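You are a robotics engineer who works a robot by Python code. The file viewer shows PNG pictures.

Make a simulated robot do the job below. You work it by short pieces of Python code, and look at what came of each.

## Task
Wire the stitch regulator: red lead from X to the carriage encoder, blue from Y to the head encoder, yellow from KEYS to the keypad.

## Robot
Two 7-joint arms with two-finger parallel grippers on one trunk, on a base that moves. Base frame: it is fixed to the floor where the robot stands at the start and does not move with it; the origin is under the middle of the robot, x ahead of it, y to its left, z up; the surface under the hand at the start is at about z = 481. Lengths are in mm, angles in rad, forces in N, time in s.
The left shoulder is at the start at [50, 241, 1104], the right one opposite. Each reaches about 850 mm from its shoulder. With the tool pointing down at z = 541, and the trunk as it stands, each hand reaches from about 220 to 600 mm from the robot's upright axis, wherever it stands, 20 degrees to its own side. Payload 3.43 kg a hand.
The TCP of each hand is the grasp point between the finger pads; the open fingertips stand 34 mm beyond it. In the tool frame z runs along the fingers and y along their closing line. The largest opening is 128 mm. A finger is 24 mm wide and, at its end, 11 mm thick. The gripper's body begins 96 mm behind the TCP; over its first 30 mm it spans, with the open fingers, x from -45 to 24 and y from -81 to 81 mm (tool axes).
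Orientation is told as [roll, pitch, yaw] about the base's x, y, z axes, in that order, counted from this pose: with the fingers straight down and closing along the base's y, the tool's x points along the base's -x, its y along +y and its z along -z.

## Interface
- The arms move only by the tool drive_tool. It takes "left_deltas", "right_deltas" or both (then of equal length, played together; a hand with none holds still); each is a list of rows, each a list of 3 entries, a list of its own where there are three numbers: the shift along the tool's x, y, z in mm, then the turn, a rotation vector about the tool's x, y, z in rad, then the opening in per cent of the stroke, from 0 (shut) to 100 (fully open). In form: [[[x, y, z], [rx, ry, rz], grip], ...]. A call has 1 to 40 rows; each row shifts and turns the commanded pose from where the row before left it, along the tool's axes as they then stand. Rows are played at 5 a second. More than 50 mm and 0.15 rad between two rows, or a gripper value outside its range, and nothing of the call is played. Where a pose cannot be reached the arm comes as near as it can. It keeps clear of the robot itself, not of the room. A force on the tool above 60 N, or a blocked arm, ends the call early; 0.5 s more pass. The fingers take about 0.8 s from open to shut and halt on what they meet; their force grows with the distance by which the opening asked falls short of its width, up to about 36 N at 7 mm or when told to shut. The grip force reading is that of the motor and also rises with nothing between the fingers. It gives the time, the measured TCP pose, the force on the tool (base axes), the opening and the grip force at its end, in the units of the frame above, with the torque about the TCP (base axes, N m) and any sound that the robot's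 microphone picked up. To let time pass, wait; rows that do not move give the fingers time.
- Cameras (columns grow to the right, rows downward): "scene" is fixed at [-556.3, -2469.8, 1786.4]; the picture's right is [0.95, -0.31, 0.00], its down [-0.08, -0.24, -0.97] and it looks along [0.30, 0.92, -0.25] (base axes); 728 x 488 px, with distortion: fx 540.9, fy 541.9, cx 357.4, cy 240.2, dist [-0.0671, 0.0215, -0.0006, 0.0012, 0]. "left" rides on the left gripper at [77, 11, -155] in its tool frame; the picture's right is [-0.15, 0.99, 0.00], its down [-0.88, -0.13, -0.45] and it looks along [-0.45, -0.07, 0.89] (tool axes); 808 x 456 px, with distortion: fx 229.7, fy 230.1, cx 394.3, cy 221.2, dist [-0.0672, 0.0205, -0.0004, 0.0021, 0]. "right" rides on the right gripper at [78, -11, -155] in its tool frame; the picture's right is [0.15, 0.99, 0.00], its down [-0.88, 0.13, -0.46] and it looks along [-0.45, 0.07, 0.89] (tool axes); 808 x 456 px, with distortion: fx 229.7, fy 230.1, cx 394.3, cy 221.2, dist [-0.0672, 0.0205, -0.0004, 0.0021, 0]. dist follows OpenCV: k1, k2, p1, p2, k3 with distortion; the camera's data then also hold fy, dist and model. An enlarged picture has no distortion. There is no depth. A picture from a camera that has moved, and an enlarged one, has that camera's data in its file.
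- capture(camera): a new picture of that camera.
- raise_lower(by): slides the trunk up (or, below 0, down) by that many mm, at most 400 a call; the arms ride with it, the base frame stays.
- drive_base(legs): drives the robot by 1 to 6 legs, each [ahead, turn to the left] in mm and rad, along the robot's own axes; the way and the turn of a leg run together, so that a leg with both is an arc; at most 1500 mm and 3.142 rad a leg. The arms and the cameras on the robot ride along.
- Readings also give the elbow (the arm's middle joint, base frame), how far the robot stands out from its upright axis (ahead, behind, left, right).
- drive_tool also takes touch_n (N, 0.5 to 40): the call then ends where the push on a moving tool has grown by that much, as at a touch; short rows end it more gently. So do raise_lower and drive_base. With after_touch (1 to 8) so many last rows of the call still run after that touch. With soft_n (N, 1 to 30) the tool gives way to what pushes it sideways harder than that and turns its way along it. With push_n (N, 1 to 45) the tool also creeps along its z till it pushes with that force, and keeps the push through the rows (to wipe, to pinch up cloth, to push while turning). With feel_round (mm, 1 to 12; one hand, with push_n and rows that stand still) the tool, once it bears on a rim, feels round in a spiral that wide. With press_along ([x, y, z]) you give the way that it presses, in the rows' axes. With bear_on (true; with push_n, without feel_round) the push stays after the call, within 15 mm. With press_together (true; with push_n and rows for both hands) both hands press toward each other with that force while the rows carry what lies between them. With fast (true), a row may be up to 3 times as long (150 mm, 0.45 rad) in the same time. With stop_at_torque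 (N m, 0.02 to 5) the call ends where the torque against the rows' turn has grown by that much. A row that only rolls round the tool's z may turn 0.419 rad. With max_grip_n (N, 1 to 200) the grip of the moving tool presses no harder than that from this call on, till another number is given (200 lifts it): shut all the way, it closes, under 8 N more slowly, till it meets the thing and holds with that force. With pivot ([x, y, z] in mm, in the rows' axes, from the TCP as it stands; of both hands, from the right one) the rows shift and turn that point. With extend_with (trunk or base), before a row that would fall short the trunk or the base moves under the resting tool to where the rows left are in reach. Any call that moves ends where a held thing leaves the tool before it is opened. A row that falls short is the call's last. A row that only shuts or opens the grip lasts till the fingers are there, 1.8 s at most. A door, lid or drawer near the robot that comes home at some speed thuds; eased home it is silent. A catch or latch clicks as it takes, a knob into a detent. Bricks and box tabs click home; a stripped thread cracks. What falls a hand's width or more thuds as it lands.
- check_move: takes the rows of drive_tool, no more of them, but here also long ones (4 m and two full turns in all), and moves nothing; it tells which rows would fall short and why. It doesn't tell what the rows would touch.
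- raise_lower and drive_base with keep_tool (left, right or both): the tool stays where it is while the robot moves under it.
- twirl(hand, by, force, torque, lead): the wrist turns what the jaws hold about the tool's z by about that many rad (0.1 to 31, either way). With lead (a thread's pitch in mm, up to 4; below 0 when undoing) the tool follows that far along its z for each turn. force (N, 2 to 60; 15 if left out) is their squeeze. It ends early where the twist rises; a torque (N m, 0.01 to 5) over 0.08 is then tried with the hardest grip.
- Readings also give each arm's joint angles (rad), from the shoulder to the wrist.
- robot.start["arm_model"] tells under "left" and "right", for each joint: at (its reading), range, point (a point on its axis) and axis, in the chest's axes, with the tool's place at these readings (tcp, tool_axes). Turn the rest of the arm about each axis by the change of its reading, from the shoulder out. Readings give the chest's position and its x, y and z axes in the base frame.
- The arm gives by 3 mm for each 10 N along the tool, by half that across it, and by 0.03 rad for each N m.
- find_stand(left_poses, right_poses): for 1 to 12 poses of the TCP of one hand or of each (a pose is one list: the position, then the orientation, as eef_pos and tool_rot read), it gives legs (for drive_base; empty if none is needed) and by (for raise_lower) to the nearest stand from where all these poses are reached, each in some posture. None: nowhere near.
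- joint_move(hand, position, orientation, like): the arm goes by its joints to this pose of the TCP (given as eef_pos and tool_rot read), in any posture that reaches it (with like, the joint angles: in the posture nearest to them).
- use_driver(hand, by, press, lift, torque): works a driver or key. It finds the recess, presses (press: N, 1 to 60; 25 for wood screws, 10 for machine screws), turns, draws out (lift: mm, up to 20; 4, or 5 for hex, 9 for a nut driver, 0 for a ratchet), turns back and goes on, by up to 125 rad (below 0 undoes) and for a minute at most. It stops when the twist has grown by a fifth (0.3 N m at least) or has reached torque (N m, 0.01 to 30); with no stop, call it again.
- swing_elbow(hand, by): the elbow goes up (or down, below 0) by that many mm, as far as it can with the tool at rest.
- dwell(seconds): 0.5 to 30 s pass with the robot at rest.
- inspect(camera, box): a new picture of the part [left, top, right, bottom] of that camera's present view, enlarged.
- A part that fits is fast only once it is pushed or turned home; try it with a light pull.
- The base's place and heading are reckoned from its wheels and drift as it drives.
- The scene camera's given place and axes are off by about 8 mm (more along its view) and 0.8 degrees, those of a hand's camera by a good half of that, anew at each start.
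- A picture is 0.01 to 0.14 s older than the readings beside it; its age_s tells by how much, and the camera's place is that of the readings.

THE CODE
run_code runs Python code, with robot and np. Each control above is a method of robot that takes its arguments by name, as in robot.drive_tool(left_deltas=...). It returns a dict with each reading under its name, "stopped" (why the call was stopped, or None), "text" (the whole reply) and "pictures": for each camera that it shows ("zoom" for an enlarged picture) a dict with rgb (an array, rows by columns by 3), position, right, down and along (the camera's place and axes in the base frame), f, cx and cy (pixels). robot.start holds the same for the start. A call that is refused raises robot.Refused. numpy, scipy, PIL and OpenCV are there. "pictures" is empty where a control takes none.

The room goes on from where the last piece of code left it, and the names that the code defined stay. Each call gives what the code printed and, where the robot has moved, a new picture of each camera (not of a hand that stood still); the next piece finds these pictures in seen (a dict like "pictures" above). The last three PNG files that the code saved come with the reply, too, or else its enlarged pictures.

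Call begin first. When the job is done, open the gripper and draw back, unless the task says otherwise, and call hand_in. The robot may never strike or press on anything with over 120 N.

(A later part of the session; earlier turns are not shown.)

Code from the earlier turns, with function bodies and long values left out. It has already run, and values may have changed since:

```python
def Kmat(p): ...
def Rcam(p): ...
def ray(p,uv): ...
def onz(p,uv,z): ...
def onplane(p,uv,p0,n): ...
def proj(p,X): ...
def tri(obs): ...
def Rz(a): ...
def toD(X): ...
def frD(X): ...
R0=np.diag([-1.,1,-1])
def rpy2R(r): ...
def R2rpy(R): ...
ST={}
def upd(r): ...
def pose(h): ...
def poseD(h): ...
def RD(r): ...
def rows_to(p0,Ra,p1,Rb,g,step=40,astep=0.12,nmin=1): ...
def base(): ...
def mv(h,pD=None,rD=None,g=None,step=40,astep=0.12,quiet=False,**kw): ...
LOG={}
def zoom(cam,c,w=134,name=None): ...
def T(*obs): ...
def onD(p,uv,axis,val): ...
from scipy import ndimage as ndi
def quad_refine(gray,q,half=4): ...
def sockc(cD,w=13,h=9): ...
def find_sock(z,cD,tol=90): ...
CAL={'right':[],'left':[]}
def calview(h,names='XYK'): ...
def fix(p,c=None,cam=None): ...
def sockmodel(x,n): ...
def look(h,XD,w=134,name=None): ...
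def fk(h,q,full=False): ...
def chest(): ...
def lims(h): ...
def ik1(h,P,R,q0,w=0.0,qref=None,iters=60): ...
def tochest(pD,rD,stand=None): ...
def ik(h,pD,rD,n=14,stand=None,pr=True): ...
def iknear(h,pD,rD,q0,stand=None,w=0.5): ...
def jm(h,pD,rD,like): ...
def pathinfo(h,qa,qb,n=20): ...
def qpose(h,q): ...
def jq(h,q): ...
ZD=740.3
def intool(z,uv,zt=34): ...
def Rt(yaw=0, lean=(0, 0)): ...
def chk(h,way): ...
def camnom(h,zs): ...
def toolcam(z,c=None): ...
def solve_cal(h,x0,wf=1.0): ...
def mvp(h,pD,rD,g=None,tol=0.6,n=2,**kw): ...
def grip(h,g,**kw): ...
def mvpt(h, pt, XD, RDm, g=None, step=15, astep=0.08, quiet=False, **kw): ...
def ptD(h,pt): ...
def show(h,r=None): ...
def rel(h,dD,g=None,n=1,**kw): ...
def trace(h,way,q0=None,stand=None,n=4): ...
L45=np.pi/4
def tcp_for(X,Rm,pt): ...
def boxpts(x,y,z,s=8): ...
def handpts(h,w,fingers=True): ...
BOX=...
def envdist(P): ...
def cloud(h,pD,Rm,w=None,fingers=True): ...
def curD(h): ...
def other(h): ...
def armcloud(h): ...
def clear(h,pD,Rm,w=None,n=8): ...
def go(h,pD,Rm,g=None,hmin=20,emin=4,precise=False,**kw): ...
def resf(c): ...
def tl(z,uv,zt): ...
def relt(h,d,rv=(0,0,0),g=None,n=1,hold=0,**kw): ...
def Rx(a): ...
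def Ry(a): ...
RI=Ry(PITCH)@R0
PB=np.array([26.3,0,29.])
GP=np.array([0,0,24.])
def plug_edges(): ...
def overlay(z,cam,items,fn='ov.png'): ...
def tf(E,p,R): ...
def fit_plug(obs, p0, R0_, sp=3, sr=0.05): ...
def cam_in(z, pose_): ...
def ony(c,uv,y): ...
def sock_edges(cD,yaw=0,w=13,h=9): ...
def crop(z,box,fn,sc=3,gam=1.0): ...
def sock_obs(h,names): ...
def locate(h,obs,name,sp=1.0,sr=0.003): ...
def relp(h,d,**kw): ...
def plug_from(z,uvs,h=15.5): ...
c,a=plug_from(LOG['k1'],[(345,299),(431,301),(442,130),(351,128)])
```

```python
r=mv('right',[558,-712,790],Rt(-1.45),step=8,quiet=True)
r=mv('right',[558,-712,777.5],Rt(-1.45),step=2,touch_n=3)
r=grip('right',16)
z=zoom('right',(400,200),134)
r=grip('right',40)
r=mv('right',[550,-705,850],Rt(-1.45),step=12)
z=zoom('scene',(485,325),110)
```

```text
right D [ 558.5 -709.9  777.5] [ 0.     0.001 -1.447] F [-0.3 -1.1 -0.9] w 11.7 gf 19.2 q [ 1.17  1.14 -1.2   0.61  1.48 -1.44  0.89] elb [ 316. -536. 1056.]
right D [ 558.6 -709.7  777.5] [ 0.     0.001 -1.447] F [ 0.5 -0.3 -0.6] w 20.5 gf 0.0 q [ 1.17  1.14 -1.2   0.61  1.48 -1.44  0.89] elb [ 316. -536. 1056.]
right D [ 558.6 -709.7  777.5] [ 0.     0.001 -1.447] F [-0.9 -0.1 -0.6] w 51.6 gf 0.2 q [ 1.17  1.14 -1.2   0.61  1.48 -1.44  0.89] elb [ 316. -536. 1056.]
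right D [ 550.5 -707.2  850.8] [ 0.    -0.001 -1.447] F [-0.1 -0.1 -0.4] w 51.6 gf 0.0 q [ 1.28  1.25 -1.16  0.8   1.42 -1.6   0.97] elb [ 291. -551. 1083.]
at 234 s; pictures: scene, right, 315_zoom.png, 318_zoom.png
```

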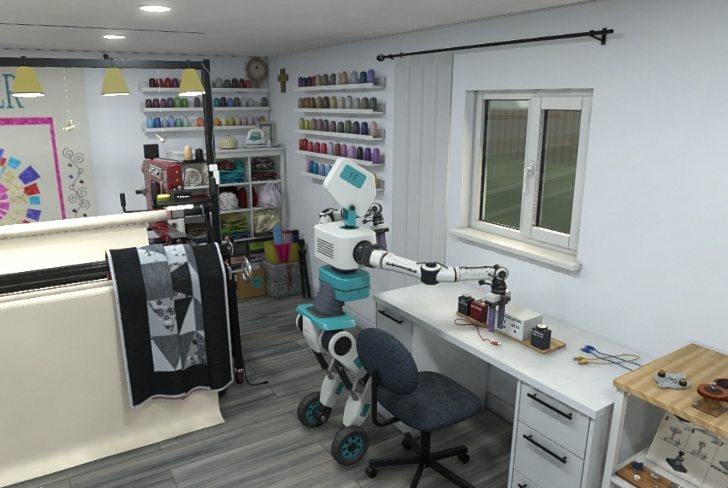

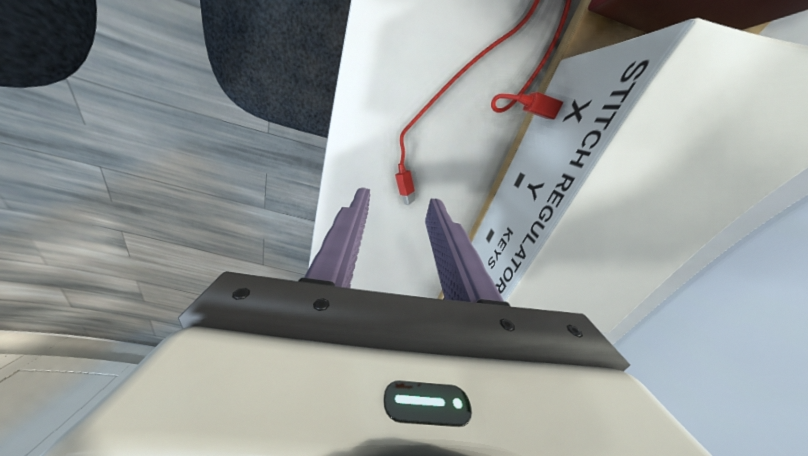

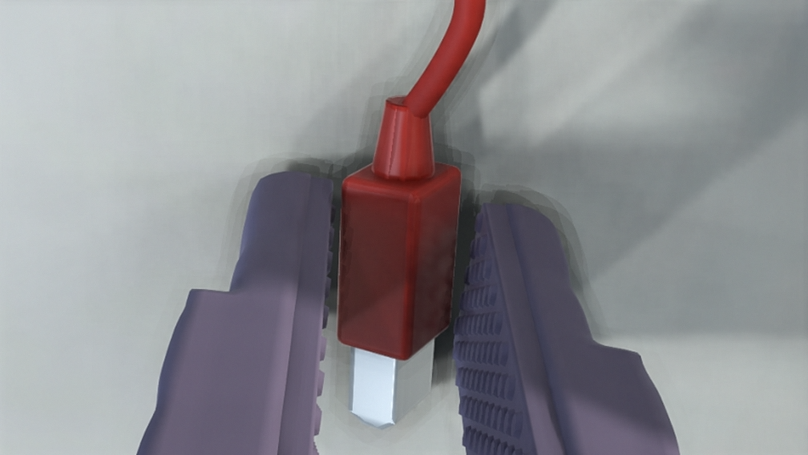

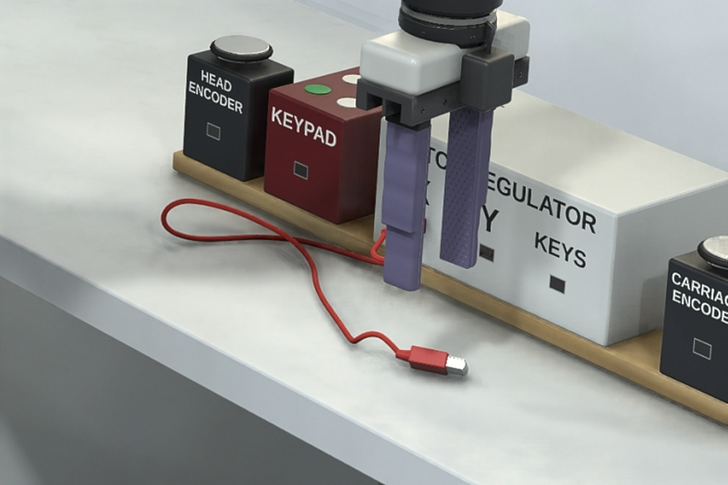

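```python
z=zoom('right',(405,182),110,'k2'); z=zoom('scene',(497,342),40,'k3')
```

```text
at 234 s; pictures: 320_zoom.png, 321_zoom.png
```

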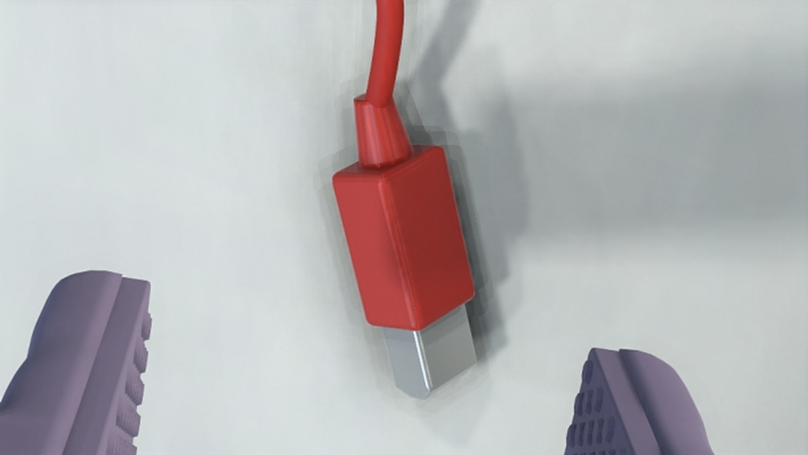

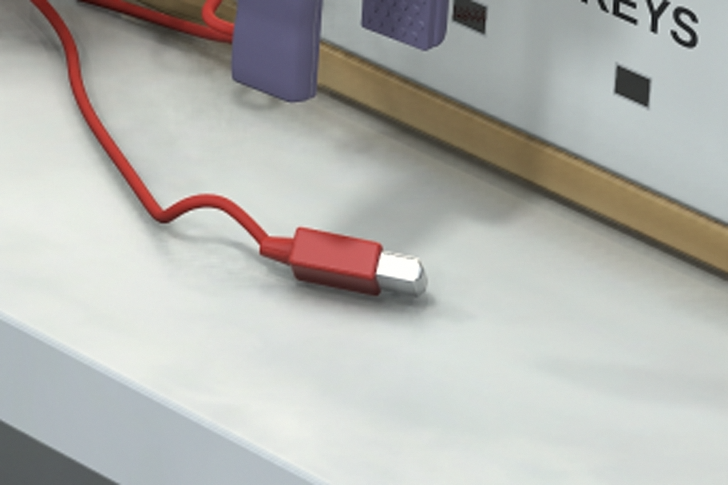

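```python
r=go('right',[540,-600,960],Rt(-0.7),g=100,quiet=True)
r=go('left',[570,110,1100],Rt(0),g=100)
r=go('right',[400,-620,1100],Rt(0,(-0.5,0)))
base()
```

```text
left D [ 571.9  110.1 1098.6] [ 0.006 -0.006  0.007] F [ 1.4 -0.3  0.8] w 128.2 gf 0.0 q [ 2.12  0.53 -1.58  1.56 -1.1   1.84 -2.03] elb [ 423.  357. 1249.]
right D [ 473.  -611.  1026.7] [-0.241 -0.036 -0.357] F [0.4 0.5 0. ] w 127.9 gf 0.1 q [ 2.88  1.48 -2.49  1.63  1.44 -2.02  0.38] elb [ 205. -568. 1141.]
   > right hand out of reach, approached as far as the arm can: row 4 (row 4: joint 1, 3, 6 at its end (1 is at the shoulder); short by 4.0 mm and 0.017 rad)
Traceback (most recent call last):
  File "code57", line 4, in <module>
    r=go('right',[400,-620,1100],Rt(0,(-0.5,0)))
  File "code34", line 40, in go
    if 'out of reach' in r['text'] or (r['stopped'] and 'touch_n' not in kw): raise RuntimeError(r['text'][-400:])
                                                                              ^^^^^^^^^^^^^^^^^^^^^^^^^^^^^^^^^^^^
RuntimeError: at its end (1 is at the shoulder); short by 4.0 mm and 0.017 rad)
right joints allow a turn about the tool's z of: [2.618, -3.316]
trunk travel left (down, up): [-275.0, 126.0]
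robot x, y, heading: [136.1, 12.3, 0.251]
stands out: [481.0, 280.0, 442.0, 669.0]
chest position: [134.8, 13.3, 1105.8]
chest axes: [[0.9699, 0.2435, -0.0004], [-0.2435, 0.9699, 0.0001], [0.0004, 0.0, 1.0]]
stops so far: 1
at 239 s; pictures: scene, right, left
```

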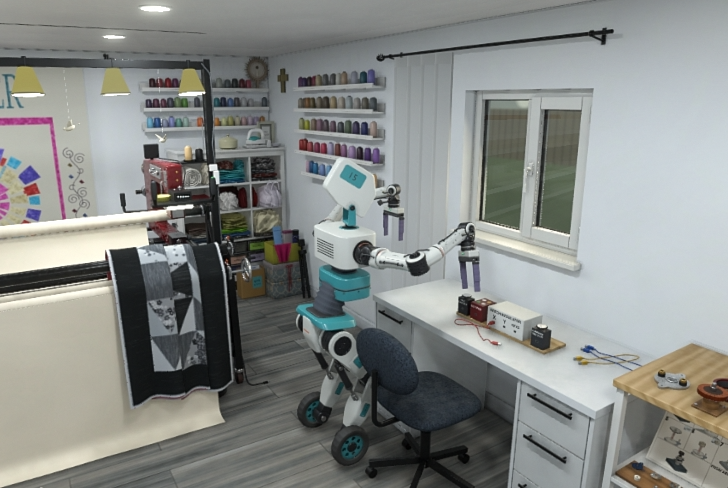

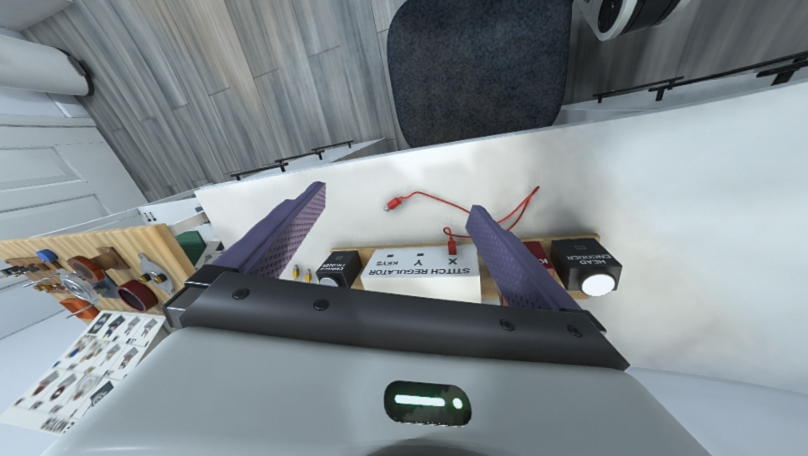

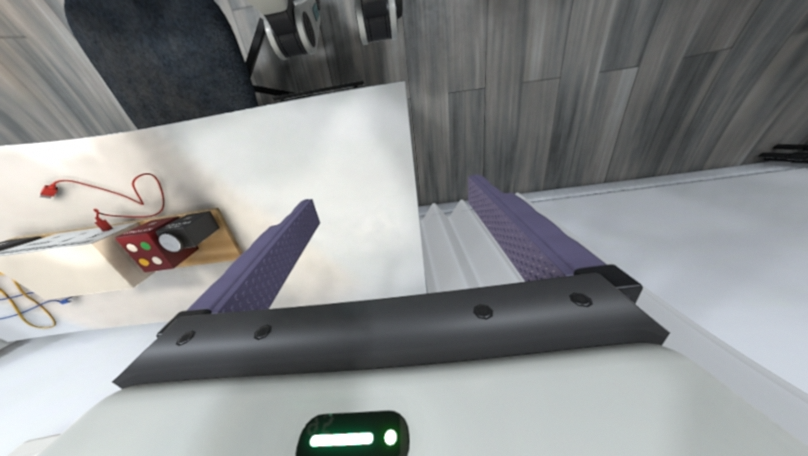

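```python
r=go('right',[550,-450,980],Rt(0,(0,-0.2)),quiet=True)
r=go('right',[580,-180,1030],Rt(0,(0,-0.2)))
base()
r=upd(robot.drive_base(legs=[[-470,0]])); show('right',r); base()
```

```text
right D [ 579.  -182.  1032.3] [ 0.003 -0.203 -0.002] F [0.4 0.1 0.3] w 127.9 gf 0.0 q [ 2.31  0.66 -1.96  1.88  1.96 -1.41  1.1 ] elb [ 375. -438. 1269.]
base D [134.8 -22.1   0. ] -0.001 chest [ 132.6  -20.  1103. ] [-275.0, 126.0] [481.0, 280.0, 441.0, 484.0]
right D [ 109.4 -177.5 1033.4] [ 0.004 -0.208 -0.009] F [-0.5 -0.5  0.6] w 127.9 gf 0.2 q [ 2.31  0.66 -1.96  1.88  1.96 -1.41  1.1 ] elb [ -97. -434. 1273.]
base D [-334.8  -15.9    0. ] -0.01 chest [-336.2  -15.8 1104.3] [-275.0, 126.0] [479.0, 280.0, 441.0, 484.0]
at 245 s; pictures: scene, right, left
```

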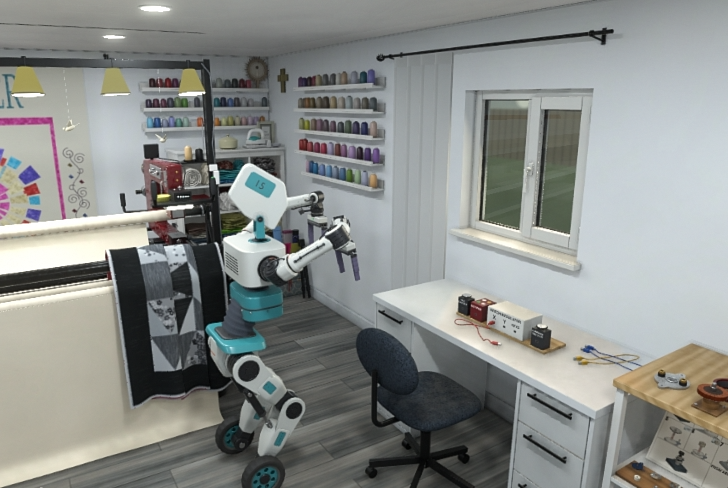

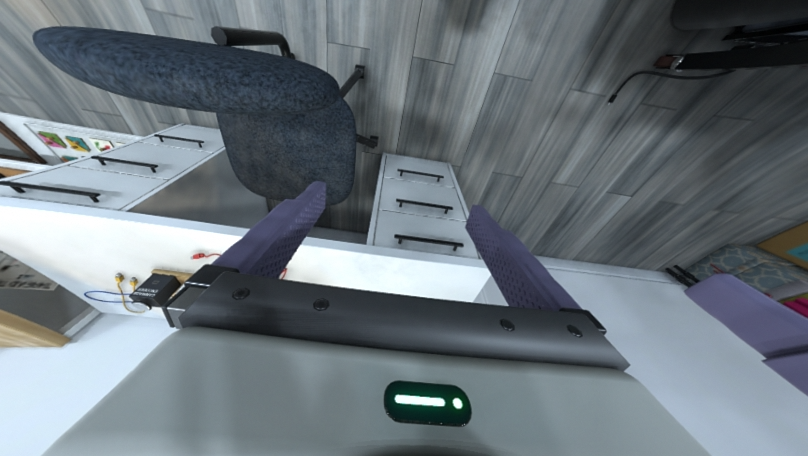

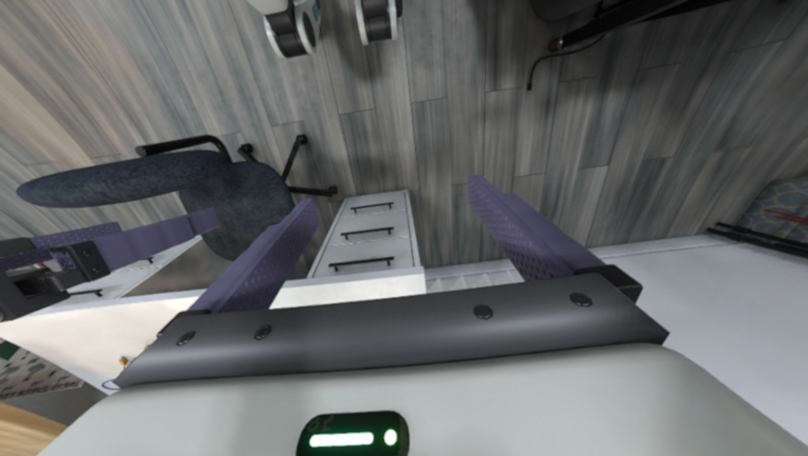

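```python
r=upd(robot.drive_base(legs=[[0,-1.57]])); show('right',r); base()
```

```text
right D [-505.  -458.2 1033.4] [ 0.004 -0.205 -1.594] F [ 0.2 -0.  -0.5] w 127.9 gf 0.0 q [ 2.31  0.66 -1.96  1.88  1.96 -1.41  1.1 ] elb [-757. -248. 1271.]
base D [-335.9  -14.3    0. ] -1.6 chest [-335.8  -15.2 1103.7] [-275.0, 126.0] [481.0, 280.0, 441.0, 483.0]
at 249 s; pictures: scene, right, left
```

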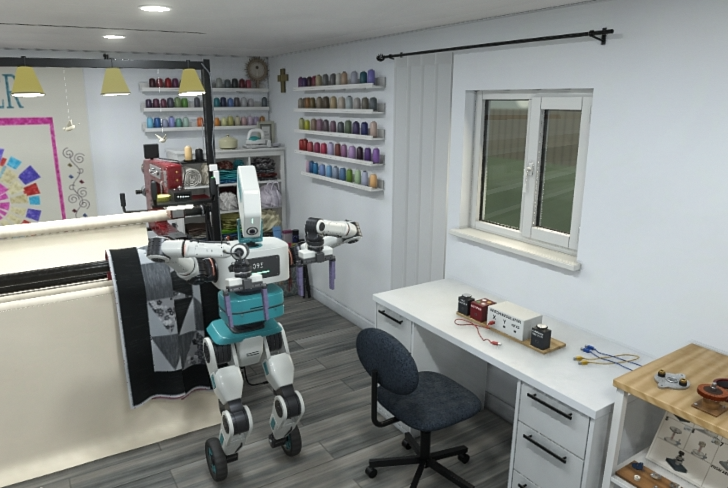

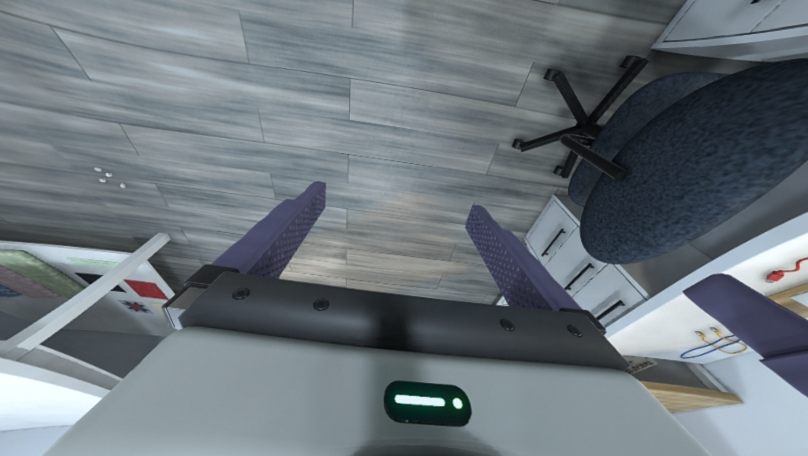

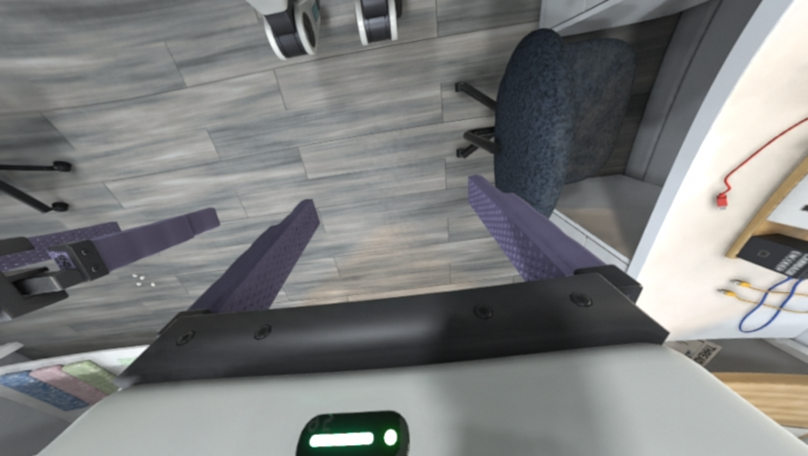

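```python
pr_=fix(seen['right'],cam='right'); pl_=fix(seen['left'],cam='left')
for uv in [(165,238),(105,175),(553,197),(518,146),(551,77),(559,171),(633,63)]: print('R',uv,onD(pr_,uv,2,10))
for uv in [(62,166),(60,207),(145,280),(459,88),(461,153)]: print('L',uv,onD(pl_,uv,2,20))
print(onD(pr_,(20,345),2,750),onD(pr_,(20,345),2,900))
```

```text
R (165, 238) [-2122.956 -1683.975    10.   ]
R (105, 175) [-2224.044 -1174.231    10.   ]
R (553, 197) [ 477.766 -941.562   10.   ]
R (518, 146) [ 130.383 -683.001   10.   ]
R (551, 77) [ 136.978 -370.278   10.   ]
R (559, 171) [ 418.66  -779.665   10.   ]
R (633, 63) [ 447.722 -274.919   10.   ]
L (62, 166) [-2053.904  -376.29     20.   ]
L (60, 207) [-2275.466  -589.702    20.   ]
L (145, 280) [-2179.251 -1195.226    20.   ]
L (459, 88) [ 121.796 -364.862   20.   ]
L (461, 153) [ 119.806 -671.185   20.   ]
[-2123.279 -1669.445   750.   ] [-1546.01  -1193.553   900.   ]
at 249 s; pictures: none, as the robot has not moved
```

```python
r=upd(robot.drive_base(legs=[[0,0.03],[1030,0],[0,1.555],[200,0]])); show('right',r); base()
```

```text
right D [  310.2 -1206.9  1032. ] [ 0.004 -0.204 -0.005] F [-0.3 -0.4  0.1] w 127.9 gf 0.1 q [ 2.31  0.66 -1.96  1.88  1.96 -1.41  1.1 ] elb [  105. -1462.  1272.]
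base D [ -132.5 -1045.5     0. ] -0.006 chest [ -136.6 -1046.   1103.6] [-275.0, 126.0] [481.0, 280.0, 441.0, 484.0]
at 260 s; pictures: scene, right, left
```

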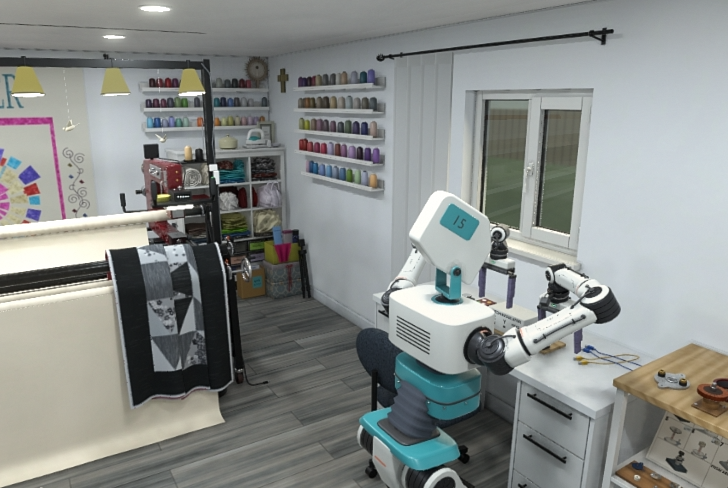

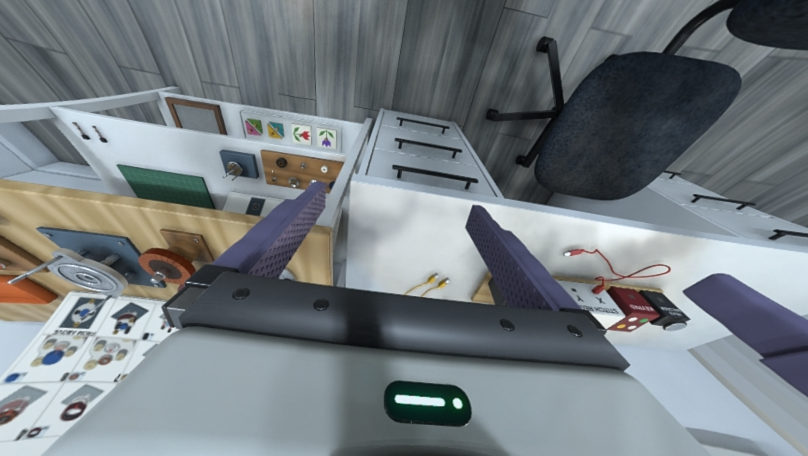

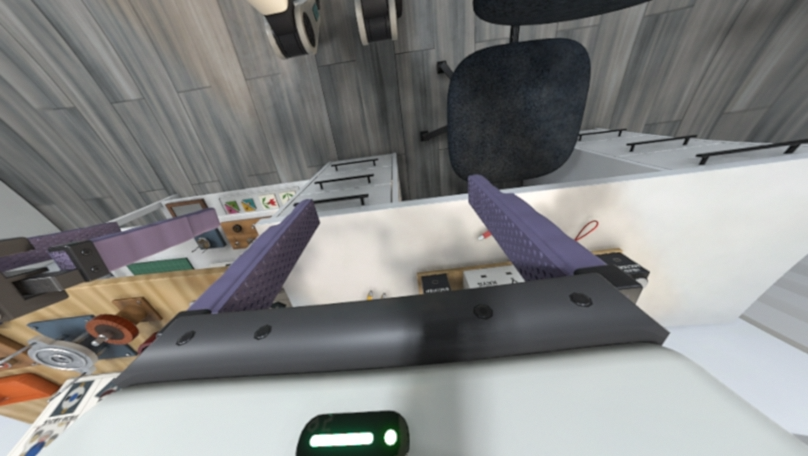

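```python
pr_=fix(seen['right'],cam='right'); pl_=fix(seen['left'],cam='left')
for uv in [(352,179),(450,196),(560,213),(650,227)]: print('edge R',uv,onD(pr_,uv,2,ZD))
for uv in [(330,215),(440,201),(600,181),(760,160)]: print('edge L',uv,onD(pl_,uv,2,ZD))
for uv in [(491,115),(543,46)]: print('caster',onD(pr_,uv,2,25))
for uv in [(424,136),(441,68)]: print('caster',onD(pl_,uv,2,25))
print('K',onD(pl_,(484,275),2,789))
print('handle',T((pr_,(398,118)),(pl_,(332,165))),T((pr_,(448,127)),(pl_,(378,159))),T((pr_,(393,166)),(pl_,(300,204))))
print('bench',onD(pr_,(332,228),2,850))
```

```text
edge R (352, 179) [  440.967 -1287.126   740.3  ]
edge R (450, 196) [  447.526 -1074.438   740.3  ]
edge R (560, 213) [ 448.18  -809.433  740.3  ]
edge R (650, 227) [ 449.102 -564.563  740.3  ]
edge L (330, 215) [  448.235 -1088.738   740.3  ]
edge L (440, 201) [ 449.815 -820.612  740.3  ]
edge L (600, 181) [ 451.45  -439.105  740.3  ]
edge L (760, 160) [ 452.387 -103.224  740.3  ]
caster [ 401.04  -766.406   25.   ]
caster [ 115.235 -663.962   25.   ]
caster [ 398.918 -765.626   25.   ]
caster [ 112.785 -663.745   25.   ]
K [ 650.978 -724.586  789.   ]
handle (array([  430.34 , -1198.425,   246.697]), array([0.005, 0.005])) (array([ 438.288, -996.76 ,  225.095]), array([0.591, 0.591])) (array([  445.489, -1202.987,   639.825]), array([0.081, 0.081]))
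bench [  485.362 -1303.486   850.   ]
at 260 s; pictures: none, as the robot has not moved
```

```python
r=upd(robot.drive_base(legs=[[248,0]])); show('right',r); base()
BOX=[tuple(((b[0][0]-9,b[0][1]-9),b[1],b[2])) for b in BOX]
BOX[5]=((480,1050),(-2200,-1298),(0,940))
r=go('left',[520,-720,900],Ry(-0.5)@R0)
```

```text
right D [  559.8 -1209.8  1030.7] [ 0.005 -0.201 -0.001] F [ 0.7 -0.4 -1. ] w 127.9 gf 0.0 q [ 2.31  0.66 -1.96  1.88  1.96 -1.41  1.1 ] elb [  355. -1466.  1274.]
base D [  111.8 -1049.1     0. ] -0.008 chest [  114.1 -1048.2  1104.5] [-275.0, 126.0] [483.0, 280.0, 441.0, 484.0]
left D [ 517.3 -719.7  899.3] [ 0.001 -0.507 -0.005] F [-0.2 -0.7  0.2] w 128.2 gf 0.0 q [ 1.8   1.53 -1.81  2.41 -1.98  1.25 -2.19] elb [ 198. -498. 1106.]
at 264 s; pictures: scene, right, left
```

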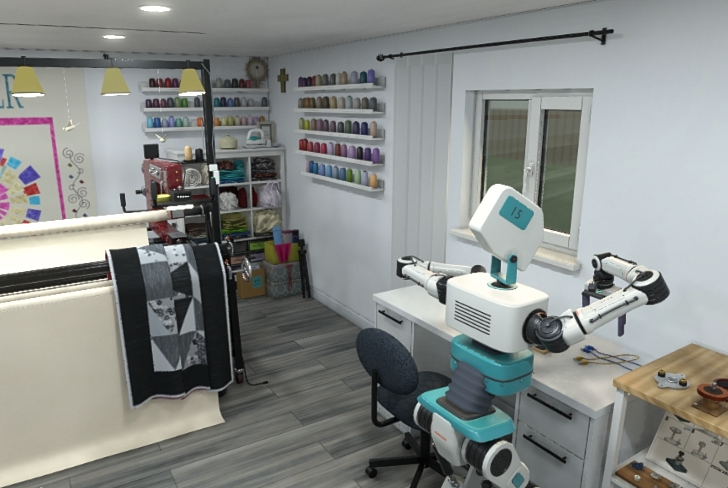

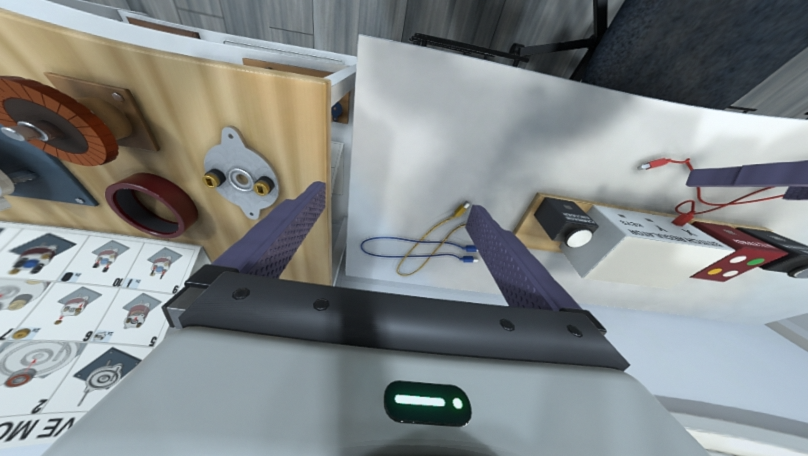

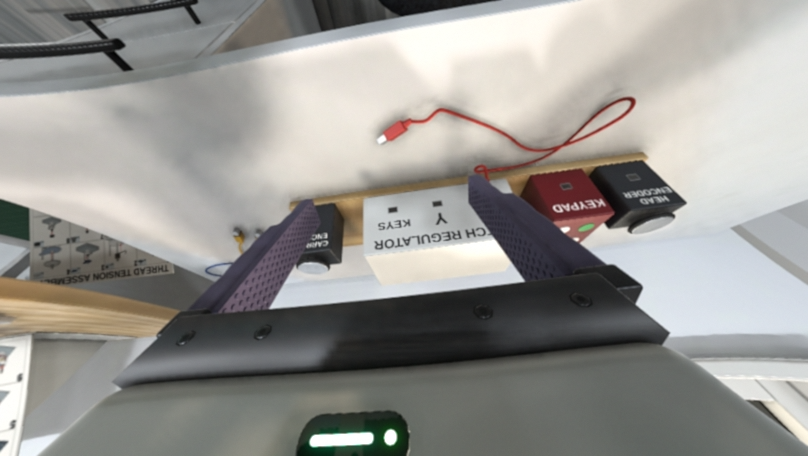

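```python
HP=np.array([580,-1020,860.])
RLh=Rx(-L45)@RI; RRh=Rx(L45)@R0
wayL=[([520,-720,900],Ry(-0.5)@R0),(tcp_for(HP,RLh,GP),RLh),([626,-850,813],RI),([626,-725,813],RI),([626,-660,813],RI),([626,-478,813],RI),([626,-385,813],RI)]
trace('left',wayL); print()
qF=np.array(ST['left_joint angles']); qF[4]+=np.pi; qF[5]*=-1; qF[6]+=np.pi
trace('left',wayL,q0=qF); print()
trace('right',[([560,-1209,1030],RI),([560,-1000,777],Rt(0)),(tcp_for(HP,RRh,PB),RRh),([560,-1000,777],Rt(0)),([560,-1000,777],Rt(-1.57))]);
trace('right',[([560,-1000,777],Rt(0)),([560,-1000,777],Rt(1.57)),([560,-1000,777],Rt(3.1)),([560,-1000,777],Rt(-1.9))]);
```

```text
left [ 520. -720.  900.] [ 0.  -0.5  0. ] q [ 1.43  1.52 -1.42  2.4  -1.97  1.27 -2.19] err 0.0 elb [ 202. -500. 1103.]
left [  574. -1004.   876.] [-0.8  -0.18  0.18] q [ 1.18  0.88 -1.34  2.01 -1.7   0.8  -1.98] err 0.0 elb [ 364. -582. 1030.]
left [ 626. -850.  813.] [ 0.   -0.25  0.  ] q [ 1.52  0.78 -1.7   1.8  -1.87  1.29 -2.06] err 0.0 elb [ 399. -606. 1090.]
left [ 626. -725.  813.] [ 0.   -0.25  0.  ] q [ 1.44  1.07 -1.61  1.77 -1.83  1.25 -2.39] err 0.0 elb [ 330. -546. 1084.]
left [ 626. -660.  813.] [ 0.   -0.25  0.  ] q [ 1.4   1.18 -1.55  1.69 -1.78  1.22 -2.59] err 0.0 elb [ 300. -529. 1083.]
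left [ 626. -478.  813.] [ 0.   -0.25  0.  ] q [ 1.29  1.27 -1.4   1.21 -1.59  1.2  -2.98] err 69.0 elb [ 272. -518. 1079.]
left [ 626. -385.  813.] [ 0.   -0.25  0.  ] q [ 1.27  1.14 -1.27  0.69 -1.55  1.27 -2.98] err 191.6 elb [ 308. -535. 1068.]

left [ 520. -720.  900.] [ 0.  -0.5  0. ] q [ 1.41  1.52 -1.4   2.4   1.17 -1.28  0.95] err 0.0 elb [ 202. -500. 1103.]
left [  574. -1004.   876.] [-0.8  -0.18  0.18] q [ 1.01  0.84 -1.12  2.01  1.38 -0.93  1.14] err 0.0 elb [ 357. -590.  996.]
left [ 626. -850.  813.] [ 0.   -0.25  0.  ] q [ 1.37  0.78 -1.52  1.8   1.2  -1.39  1.05] err 0.0 elb [ 395. -605. 1061.]
left [ 626. -725.  813.] [ 0.   -0.25  0.  ] q [ 1.27  1.07 -1.39  1.77  1.25 -1.33  0.73] err 0.0 elb [ 326. -547. 1060.]
left [ 626. -660.  813.] [ 0.   -0.25  0.  ] q [ 1.2   1.17 -1.3   1.69  1.3  -1.3   0.53] err 0.0 elb [ 297. -531. 1060.]
left [ 626. -478.  813.] [ 0.   -0.25  0.  ] q [ 1.1   1.26 -1.12  1.21  1.46 -1.26 -0.08] err 0.0 elb [ 270. -519. 1062.]
left [ 626. -385.  813.] [ 0.   -0.25  0.  ] q [ 1.16  1.12 -1.03  0.68  1.44 -1.32 -0.49] err 0.0 elb [ 309. -538. 1055.]

right [  560. -1209.  1030.] [ 0.   -0.25  0.  ] q [ 2.06  0.72 -1.65  1.92  1.77 -1.58  1.19] err 0.0 elb [  378. -1480.  1221.]
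right [  560. -1000.   777.] [0. 0. 0.] q [ 1.4   0.03 -1.64  1.34  1.42 -1.46  1.32] err 0.0 elb [  466. -1283.  1050.]
right [  606. -1041.   881.] [0.79 0.   0.  ] q [ 1.12  0.52 -1.11  1.58  1.66 -1.16  0.87] err 0.0 elb [  413. -1431.   992.]
right [  560. -1000.   777.] [0. 0. 0.] q [ 1.39  0.03 -1.64  1.34  1.41 -1.46  1.32] err 0.0 elb [  466. -1283.  1049.]
right [  560. -1000.   777.] [ 0.    0.   -1.57] q [ 1.27  0.03 -1.48  1.34  1.26 -1.58  2.86] err 0.0 elb [  458. -1283.  1016.]
right [  560. -1000.   777.] [0. 0. 0.] q [ 1.4   0.03 -1.65  1.34  1.43 -1.45  1.32] err 0.0 elb [  467. -1283.  1052.]
right [  560. -1000.   777.] [0.   0.   1.57] q [ 1.39  0.03 -1.64  1.34  1.42 -1.46 -0.25] err 0.0 elb [  466. -1283.  1050.]
right [  560. -1000.   777.] [0.  0.  3.1] q [ 1.4   0.03 -1.65  1.34  1.42 -1.45 -1.78] err 0.0 elb [  466. -1283.  1051.]
right [  560. -1000.   777.] [ 0.   0.  -1.9] q [ 1.46  0.03 -1.73  1.34  1.5  -1.39 -2.98] err 22.9 elb [  469. -1281.  1069.]
at 264 s; pictures: none, as the robot has not moved
```

```python
r=go('left',[540,-600,980],Ry(-0.5)@R0)
q0=np.array(ST['left_joint angles'])
W=[q0,np.array([1.6,1.4,-1.55,1.8,-1.6,0.6,-2.5]),np.array([1.55,1.35,-1.5,1.6,-1.6,0.05,-2.5]),np.array([1.55,1.35,-1.5,1.6,-0.05,0,-0.95]),np.array([1.55,1.35,-1.5,1.6,1.5,-0.2,0.6]),np.array([1.5,1.35,-1.4,1.7,1.45,-1.15,0.55])]
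for a,b in zip(W[:-1],W[1:]): print(pathinfo('left',a,b),R2rpy(qpose('left',b)[1]))
```

```text
left D [ 541.8 -601.1  979.7] [-0.003 -0.495 -0.001] F [-0.4 -0.1 -0.5] w 128.2 gf 0.0 q [ 1.92  1.65 -1.6   2.06 -1.64  1.41 -2.72] elb [ 162. -500. 1098.]
{'dev': 3, 'sink': 0, 'Pmin': array([ 543., -681.,  981.]), 'Pmax': array([ 709., -601.,  995.]), 'Emin': array([ 162., -507., 1099.]), 'end': array([ 709., -681.,  995.])} [-0.733 -0.787  0.527]
{'dev': 10, 'sink': 0, 'Pmin': array([ 709., -681.,  995.]), 'Pmax': array([ 777., -627., 1117.]), 'Emin': array([ 239., -511., 1101.]), 'end': array([ 777., -627., 1117.])} [-1.572 -0.955  1.316]
{'dev': 4, 'sink': 0, 'Pmin': array([ 776., -631., 1117.]), 'Pmax': array([ 777., -627., 1128.]), 'Emin': array([ 254., -511., 1101.]), 'end': array([ 777., -627., 1128.])} [ 1.664  0.995 -1.749]
{'dev': 17, 'sink': 0, 'Pmin': array([ 776., -627., 1081.]), 'Pmax': array([ 781., -610., 1128.]), 'Emin': array([ 254., -511., 1101.]), 'end': array([ 776., -623., 1081.])} [-1.283 -1.021  1.08 ]
{'dev': 24, 'sink': 0, 'Pmin': array([ 660., -628.,  927.]), 'Pmax': array([ 776., -613., 1081.]), 'Emin': array([ 254., -511., 1099.]), 'end': array([ 660., -613.,  927.])} [-0.183 -0.507  0.223]
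at 265 s; pictures: scene, left
```

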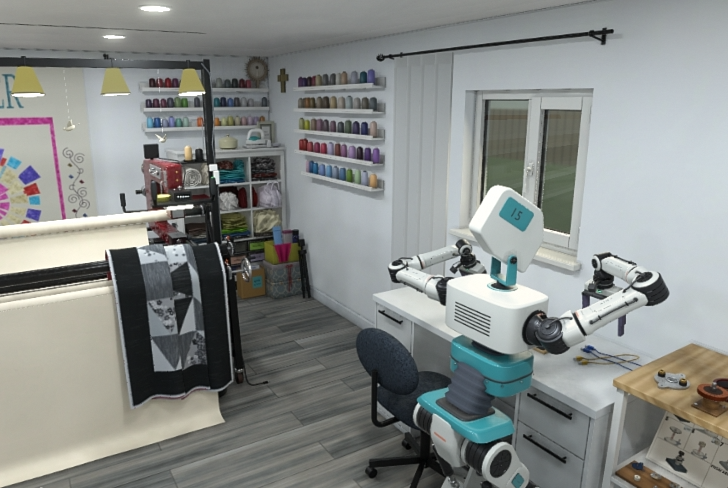

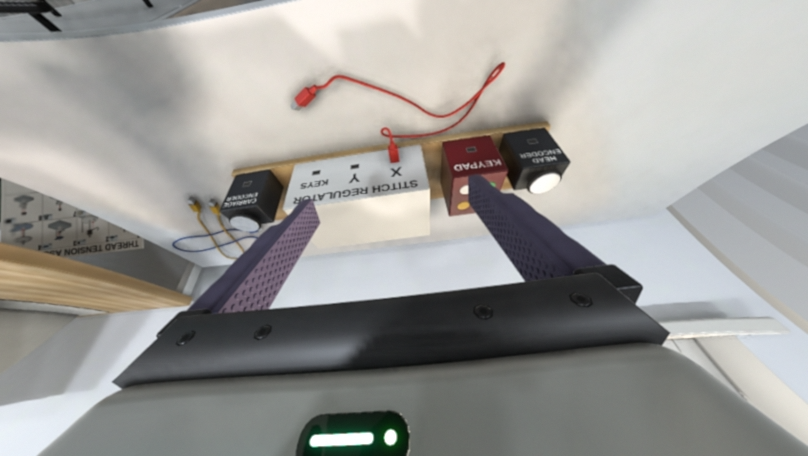

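```python
W[-1]=iknear('left',[570,-600,990],Ry(-0.5)@R0,W[-1])[0]; print(W[-1],pathinfo('left',W[-2],W[-1]))
for q in W[1:]:
    try: r=jq('left',q)
    except robot.Refused as e: print('refused',e); break
    if r['stopped']: break
base()
```

```text
[ 1.446  1.563 -1.126  1.968  1.493 -1.407  0.417] {'dev': 26, 'sink': 0, 'Pmin': array([ 570., -629.,  990.]), 'Pmax': array([ 776., -600., 1081.]), 'Emin': array([ 188., -511., 1101.]), 'end': array([ 570., -600.,  990.])}
left D [ 709.5 -680.6  995.8] [-0.74  -0.786  0.525] F [ 0.1 -0.3  1.3] w 128.2 gf 0.1 q [ 1.67  1.4  -1.62  1.79 -1.57  0.59 -2.52] elb [ 236. -508. 1105.]
left D [ 777.4 -625.7 1115.8] [-1.57  -0.958  1.315] F [-0.1 -0.5  1.1] w 128.2 gf 0.1 q [ 1.58  1.35 -1.52  1.6  -1.55  0.06 -2.55] elb [ 255. -510. 1098.]
left D [ 776.6 -626.8 1121.2] [ 1.666  0.993 -1.749] F [-0.1  0.4 -0.8] w 128.2 gf 0.0 q [ 1.52  1.35 -1.47  1.6  -0.13  0.   -0.87] elb [ 255. -507. 1093.]
left D [ 776.  -621.8 1074. ] [-1.282 -1.015  1.08 ] F [-0.1  0.   0.3] w 128.2 gf 0.0 q [ 1.55  1.35 -1.52  1.6   1.48 -0.18  0.62] elb [ 252. -509. 1103.]
left D [ 568.3 -599.6  988.7] [ 0.001 -0.501  0.001] F [ 0.1 -0.3  0.6] w 128.2 gf 0.0 q [ 1.69  1.56 -1.35  1.96  1.5  -1.42  0.41] elb [ 187. -500. 1104.]
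base D [  111.5 -1049.2     0. ] -0.008 chest [  112.2 -1048.7  1097.5] [-272.0, 129.0] [481.0, 280.0, 609.0, 483.0]
at 276 s; pictures: scene, left
```

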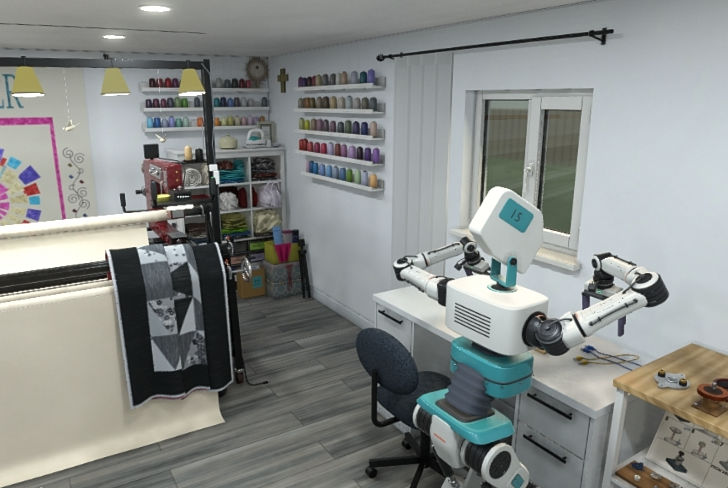

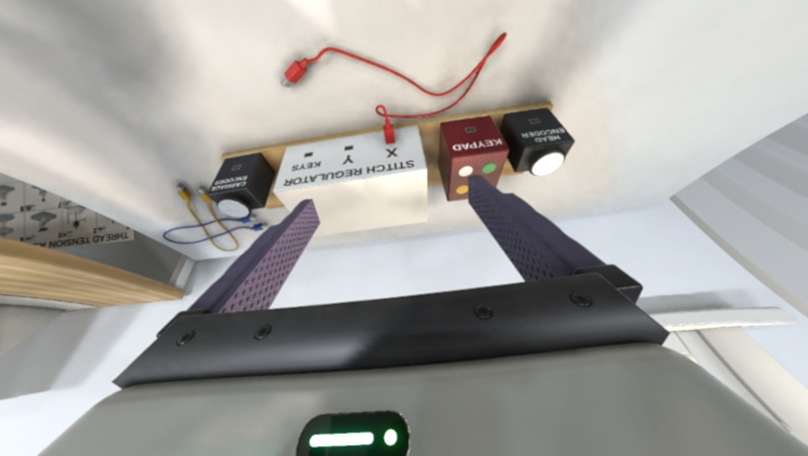

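```python
def find_sock(z,cD,tol=80):
    pr=proj(z,sockc(cD)); gray=ndi.gaussian_filter(z['rgb'].astype(float).min(2),0.8)
    ins=[];rim=[]
    big=proj(z,sockc(cD,13.8,9.8)); sm=proj(z,sockc(cD,11.6,7.6))
    for i in range(4):
        for t in np.linspace(0.1,0.9,9):
            rim.append(big[i]*(1-t)+big[(i+1)%4]*t); ins.append(sm[i]*(1-t)+sm[(i+1)%4]*t)
    rim=np.array(rim);ins=np.array(ins)
    g=np.arange(-tol,tol+1,1.0); DX,DY=np.meshgrid(g,g)
    def samp(P): return ndi.map_coordinates(gray,[P[:,1,None,None]+DY,P[:,0,None,None]+DX],order=1,mode='nearest')
    a=samp(rim);b=samp(ins); d=np.log(a+15)-np.log(b+15)
    sc=np.percentile(d,15,axis=0)+0.2*d.mean(0)-np.log(b+15).std(0)
    i=np.unravel_index(np.argmax(sc),sc.shape)
    if np.percentile(d[:,i[0],i[1]],8)<0.12: return None
    q=pr+[DX[i],DY[i]]
    return quad_refine(gray,quad_refine(gray,q,3),2.5)
SOCK={'X':[651,-594,789],'Y':[651,-659,789],'K':[651,-724,789],'car':[651,-848,789],'key':[651,-477,789],'head':[651,-385,789]}
EXTRA=[]
def calview(h,names=('Y','K','car','key','head')):
    p=robot.capture(camera=h)['pictures'][h]; got=[]
    for n in names:
        uv=proj(fix(p,cam=h),frD(SOCK[n]))[0]
        if not(100<uv[0]<700 and 25<uv[1]<300): continue
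        z=zoom(h,uv,134); q=find_sock(fix(z),SOCK[n])
        if q is not None:
            z2={k:v for k,v in z.items() if k!='rgb'}; (CAL[h] if n in 'XYK' else EXTRA).append((n,z2,q)); got.append((n,np.round(q.mean(0)-proj(fix(z),frD(SOCK[n]))[0],1)))
    print(got)
views=[([560,-690,860],[0,-0.55,0]),([590,-700,860],[0,-0.1,0]),([560,-670,870],[0,-0.45,-0.6]),([560,-720,870],[0,-0.45,0.6]),([570,-740,880],[0.4,-0.4,0]),([570,-650,880],[-0.4,-0.4,0]),([575,-820,850],[0,-0.35,0.1]),([580,-450,870],[0,-0.45,0])]
for pD,rD in views:
    r=go('left',pD,rpy2R(rD),quiet=True); upd(robot.dwell(seconds=0.5)); show('left'); calview('left')
```

```text
left D [ 560.5 -689.8  859.7] [-0.003 -0.546  0.003] F [ 0.4 -0.   0. ] w 128.2 gf 0.0 q [ 1.4   1.5  -1.55  2.24  1.05 -1.08  0.88] elb [ 207. -499. 1096.]
[('Y', array([-20.3,  15.6])), ('K', array([-19.7,  14.7])), ('key', array([-2.6, 14.3])), ('head', array([16.1, 13.4]))]
left D [ 589.5 -699.4  860.7] [-0.    -0.105 -0.001] F [-0.2  0.4  0. ] w 128.2 gf 0.1 q [ 1.52  1.14 -1.53  1.78  1.48 -1.48  0.65] elb [ 311. -536. 1098.]
[('Y', array([-26.6,  17.2])), ('K', array([-27.7,  16.3])), ('key', array([-2.5, 15.9])), ('head', array([21.4, 14.9]))]
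left D [ 560.3 -671.   870.4] [-0.001 -0.45  -0.602] F [0.1 0.6 0.2] w 128.2 gf 0.1 q [ 1.41  1.53 -1.48  1.97  1.61 -1.07 -0.17] elb [ 197. -500. 1098.]
[('Y', array([-11.5,  24.2])), ('K', array([-7.4, 19.3])), ('car', array([-4.8, 13.3])), ('key', array([-3.9, 32.8]))]
left D [ 560.8 -718.9  869.9] [ 0.001 -0.452  0.598] F [0.2 0.7 0.7] w 128.2 gf 0.1 q [ 1.51  1.17 -1.57  2.2   1.07 -1.57  1.64] elb [ 304. -531. 1097.]
[('Y', array([-19.7,   2.9])), ('K', array([-24. ,   2.7])), ('car', array([-41.1,  -0.3])), ('key', array([-2.3,  5.4]))]
left D [ 570.1 -741.8  880.5] [ 0.402 -0.392  0.002] F [ 0.3 -0.1 -0.5] w 128.2 gf 0.0 q [ 1.57  0.98 -1.64  2.15  1.02 -1.75  1.24] elb [ 356. -565. 1099.]
[('Y', array([-12.4,  16.6])), ('K', array([-15.6,  18.5])), ('key', array([ 4. , 10.2])), ('head', array([13. ,  6.5]))]
left D [ 571.4 -649.2  879.9] [-0.401 -0.401  0.003] F [0.6 0.  0. ] w 128.2 gf 0.0 q [ 1.45  1.55 -1.52  1.81  1.89 -1.04  0.08] elb [ 192. -500. 1099.]
[('Y', array([-25.3,   6.7])), ('K', array([-21.2,   5.8])), ('key', array([-16.1,  11.2]))]
left D [ 573.1 -819.9  848.4] [ 0.004 -0.354  0.099] F [-0.3  0.1  0. ] w 128.2 gf 0.1 q [ 1.48  0.99 -1.59  2.13  1.14 -1.42  1.29] elb [ 351. -563. 1086.]
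[('K', array([-28.2,  16.9])), ('car', array([-33. ,  16.4])), ('key', array([-10.4,  16.9]))]
left D [ 582.2 -449.8  869.5] [-0.007 -0.453 -0.002] F [-0.3 -0.9 -0.1] w 128.2 gf 0.1 q [ 1.39  1.58 -1.47  1.47  1.64 -1.05 -0.12] elb [ 185. -497. 1105.]
[('Y', array([-14.7,   9.1])), ('K', array([-12.1,   8.2])), ('car', array([-11.1,   7.6])), ('key', array([-6. ,  9.9])), ('head', array([9.4, 8.7]))]
at 297 s; pictures: scene, left, 403_zoom.png, 404_zoom.png, 405_zoom.png
```

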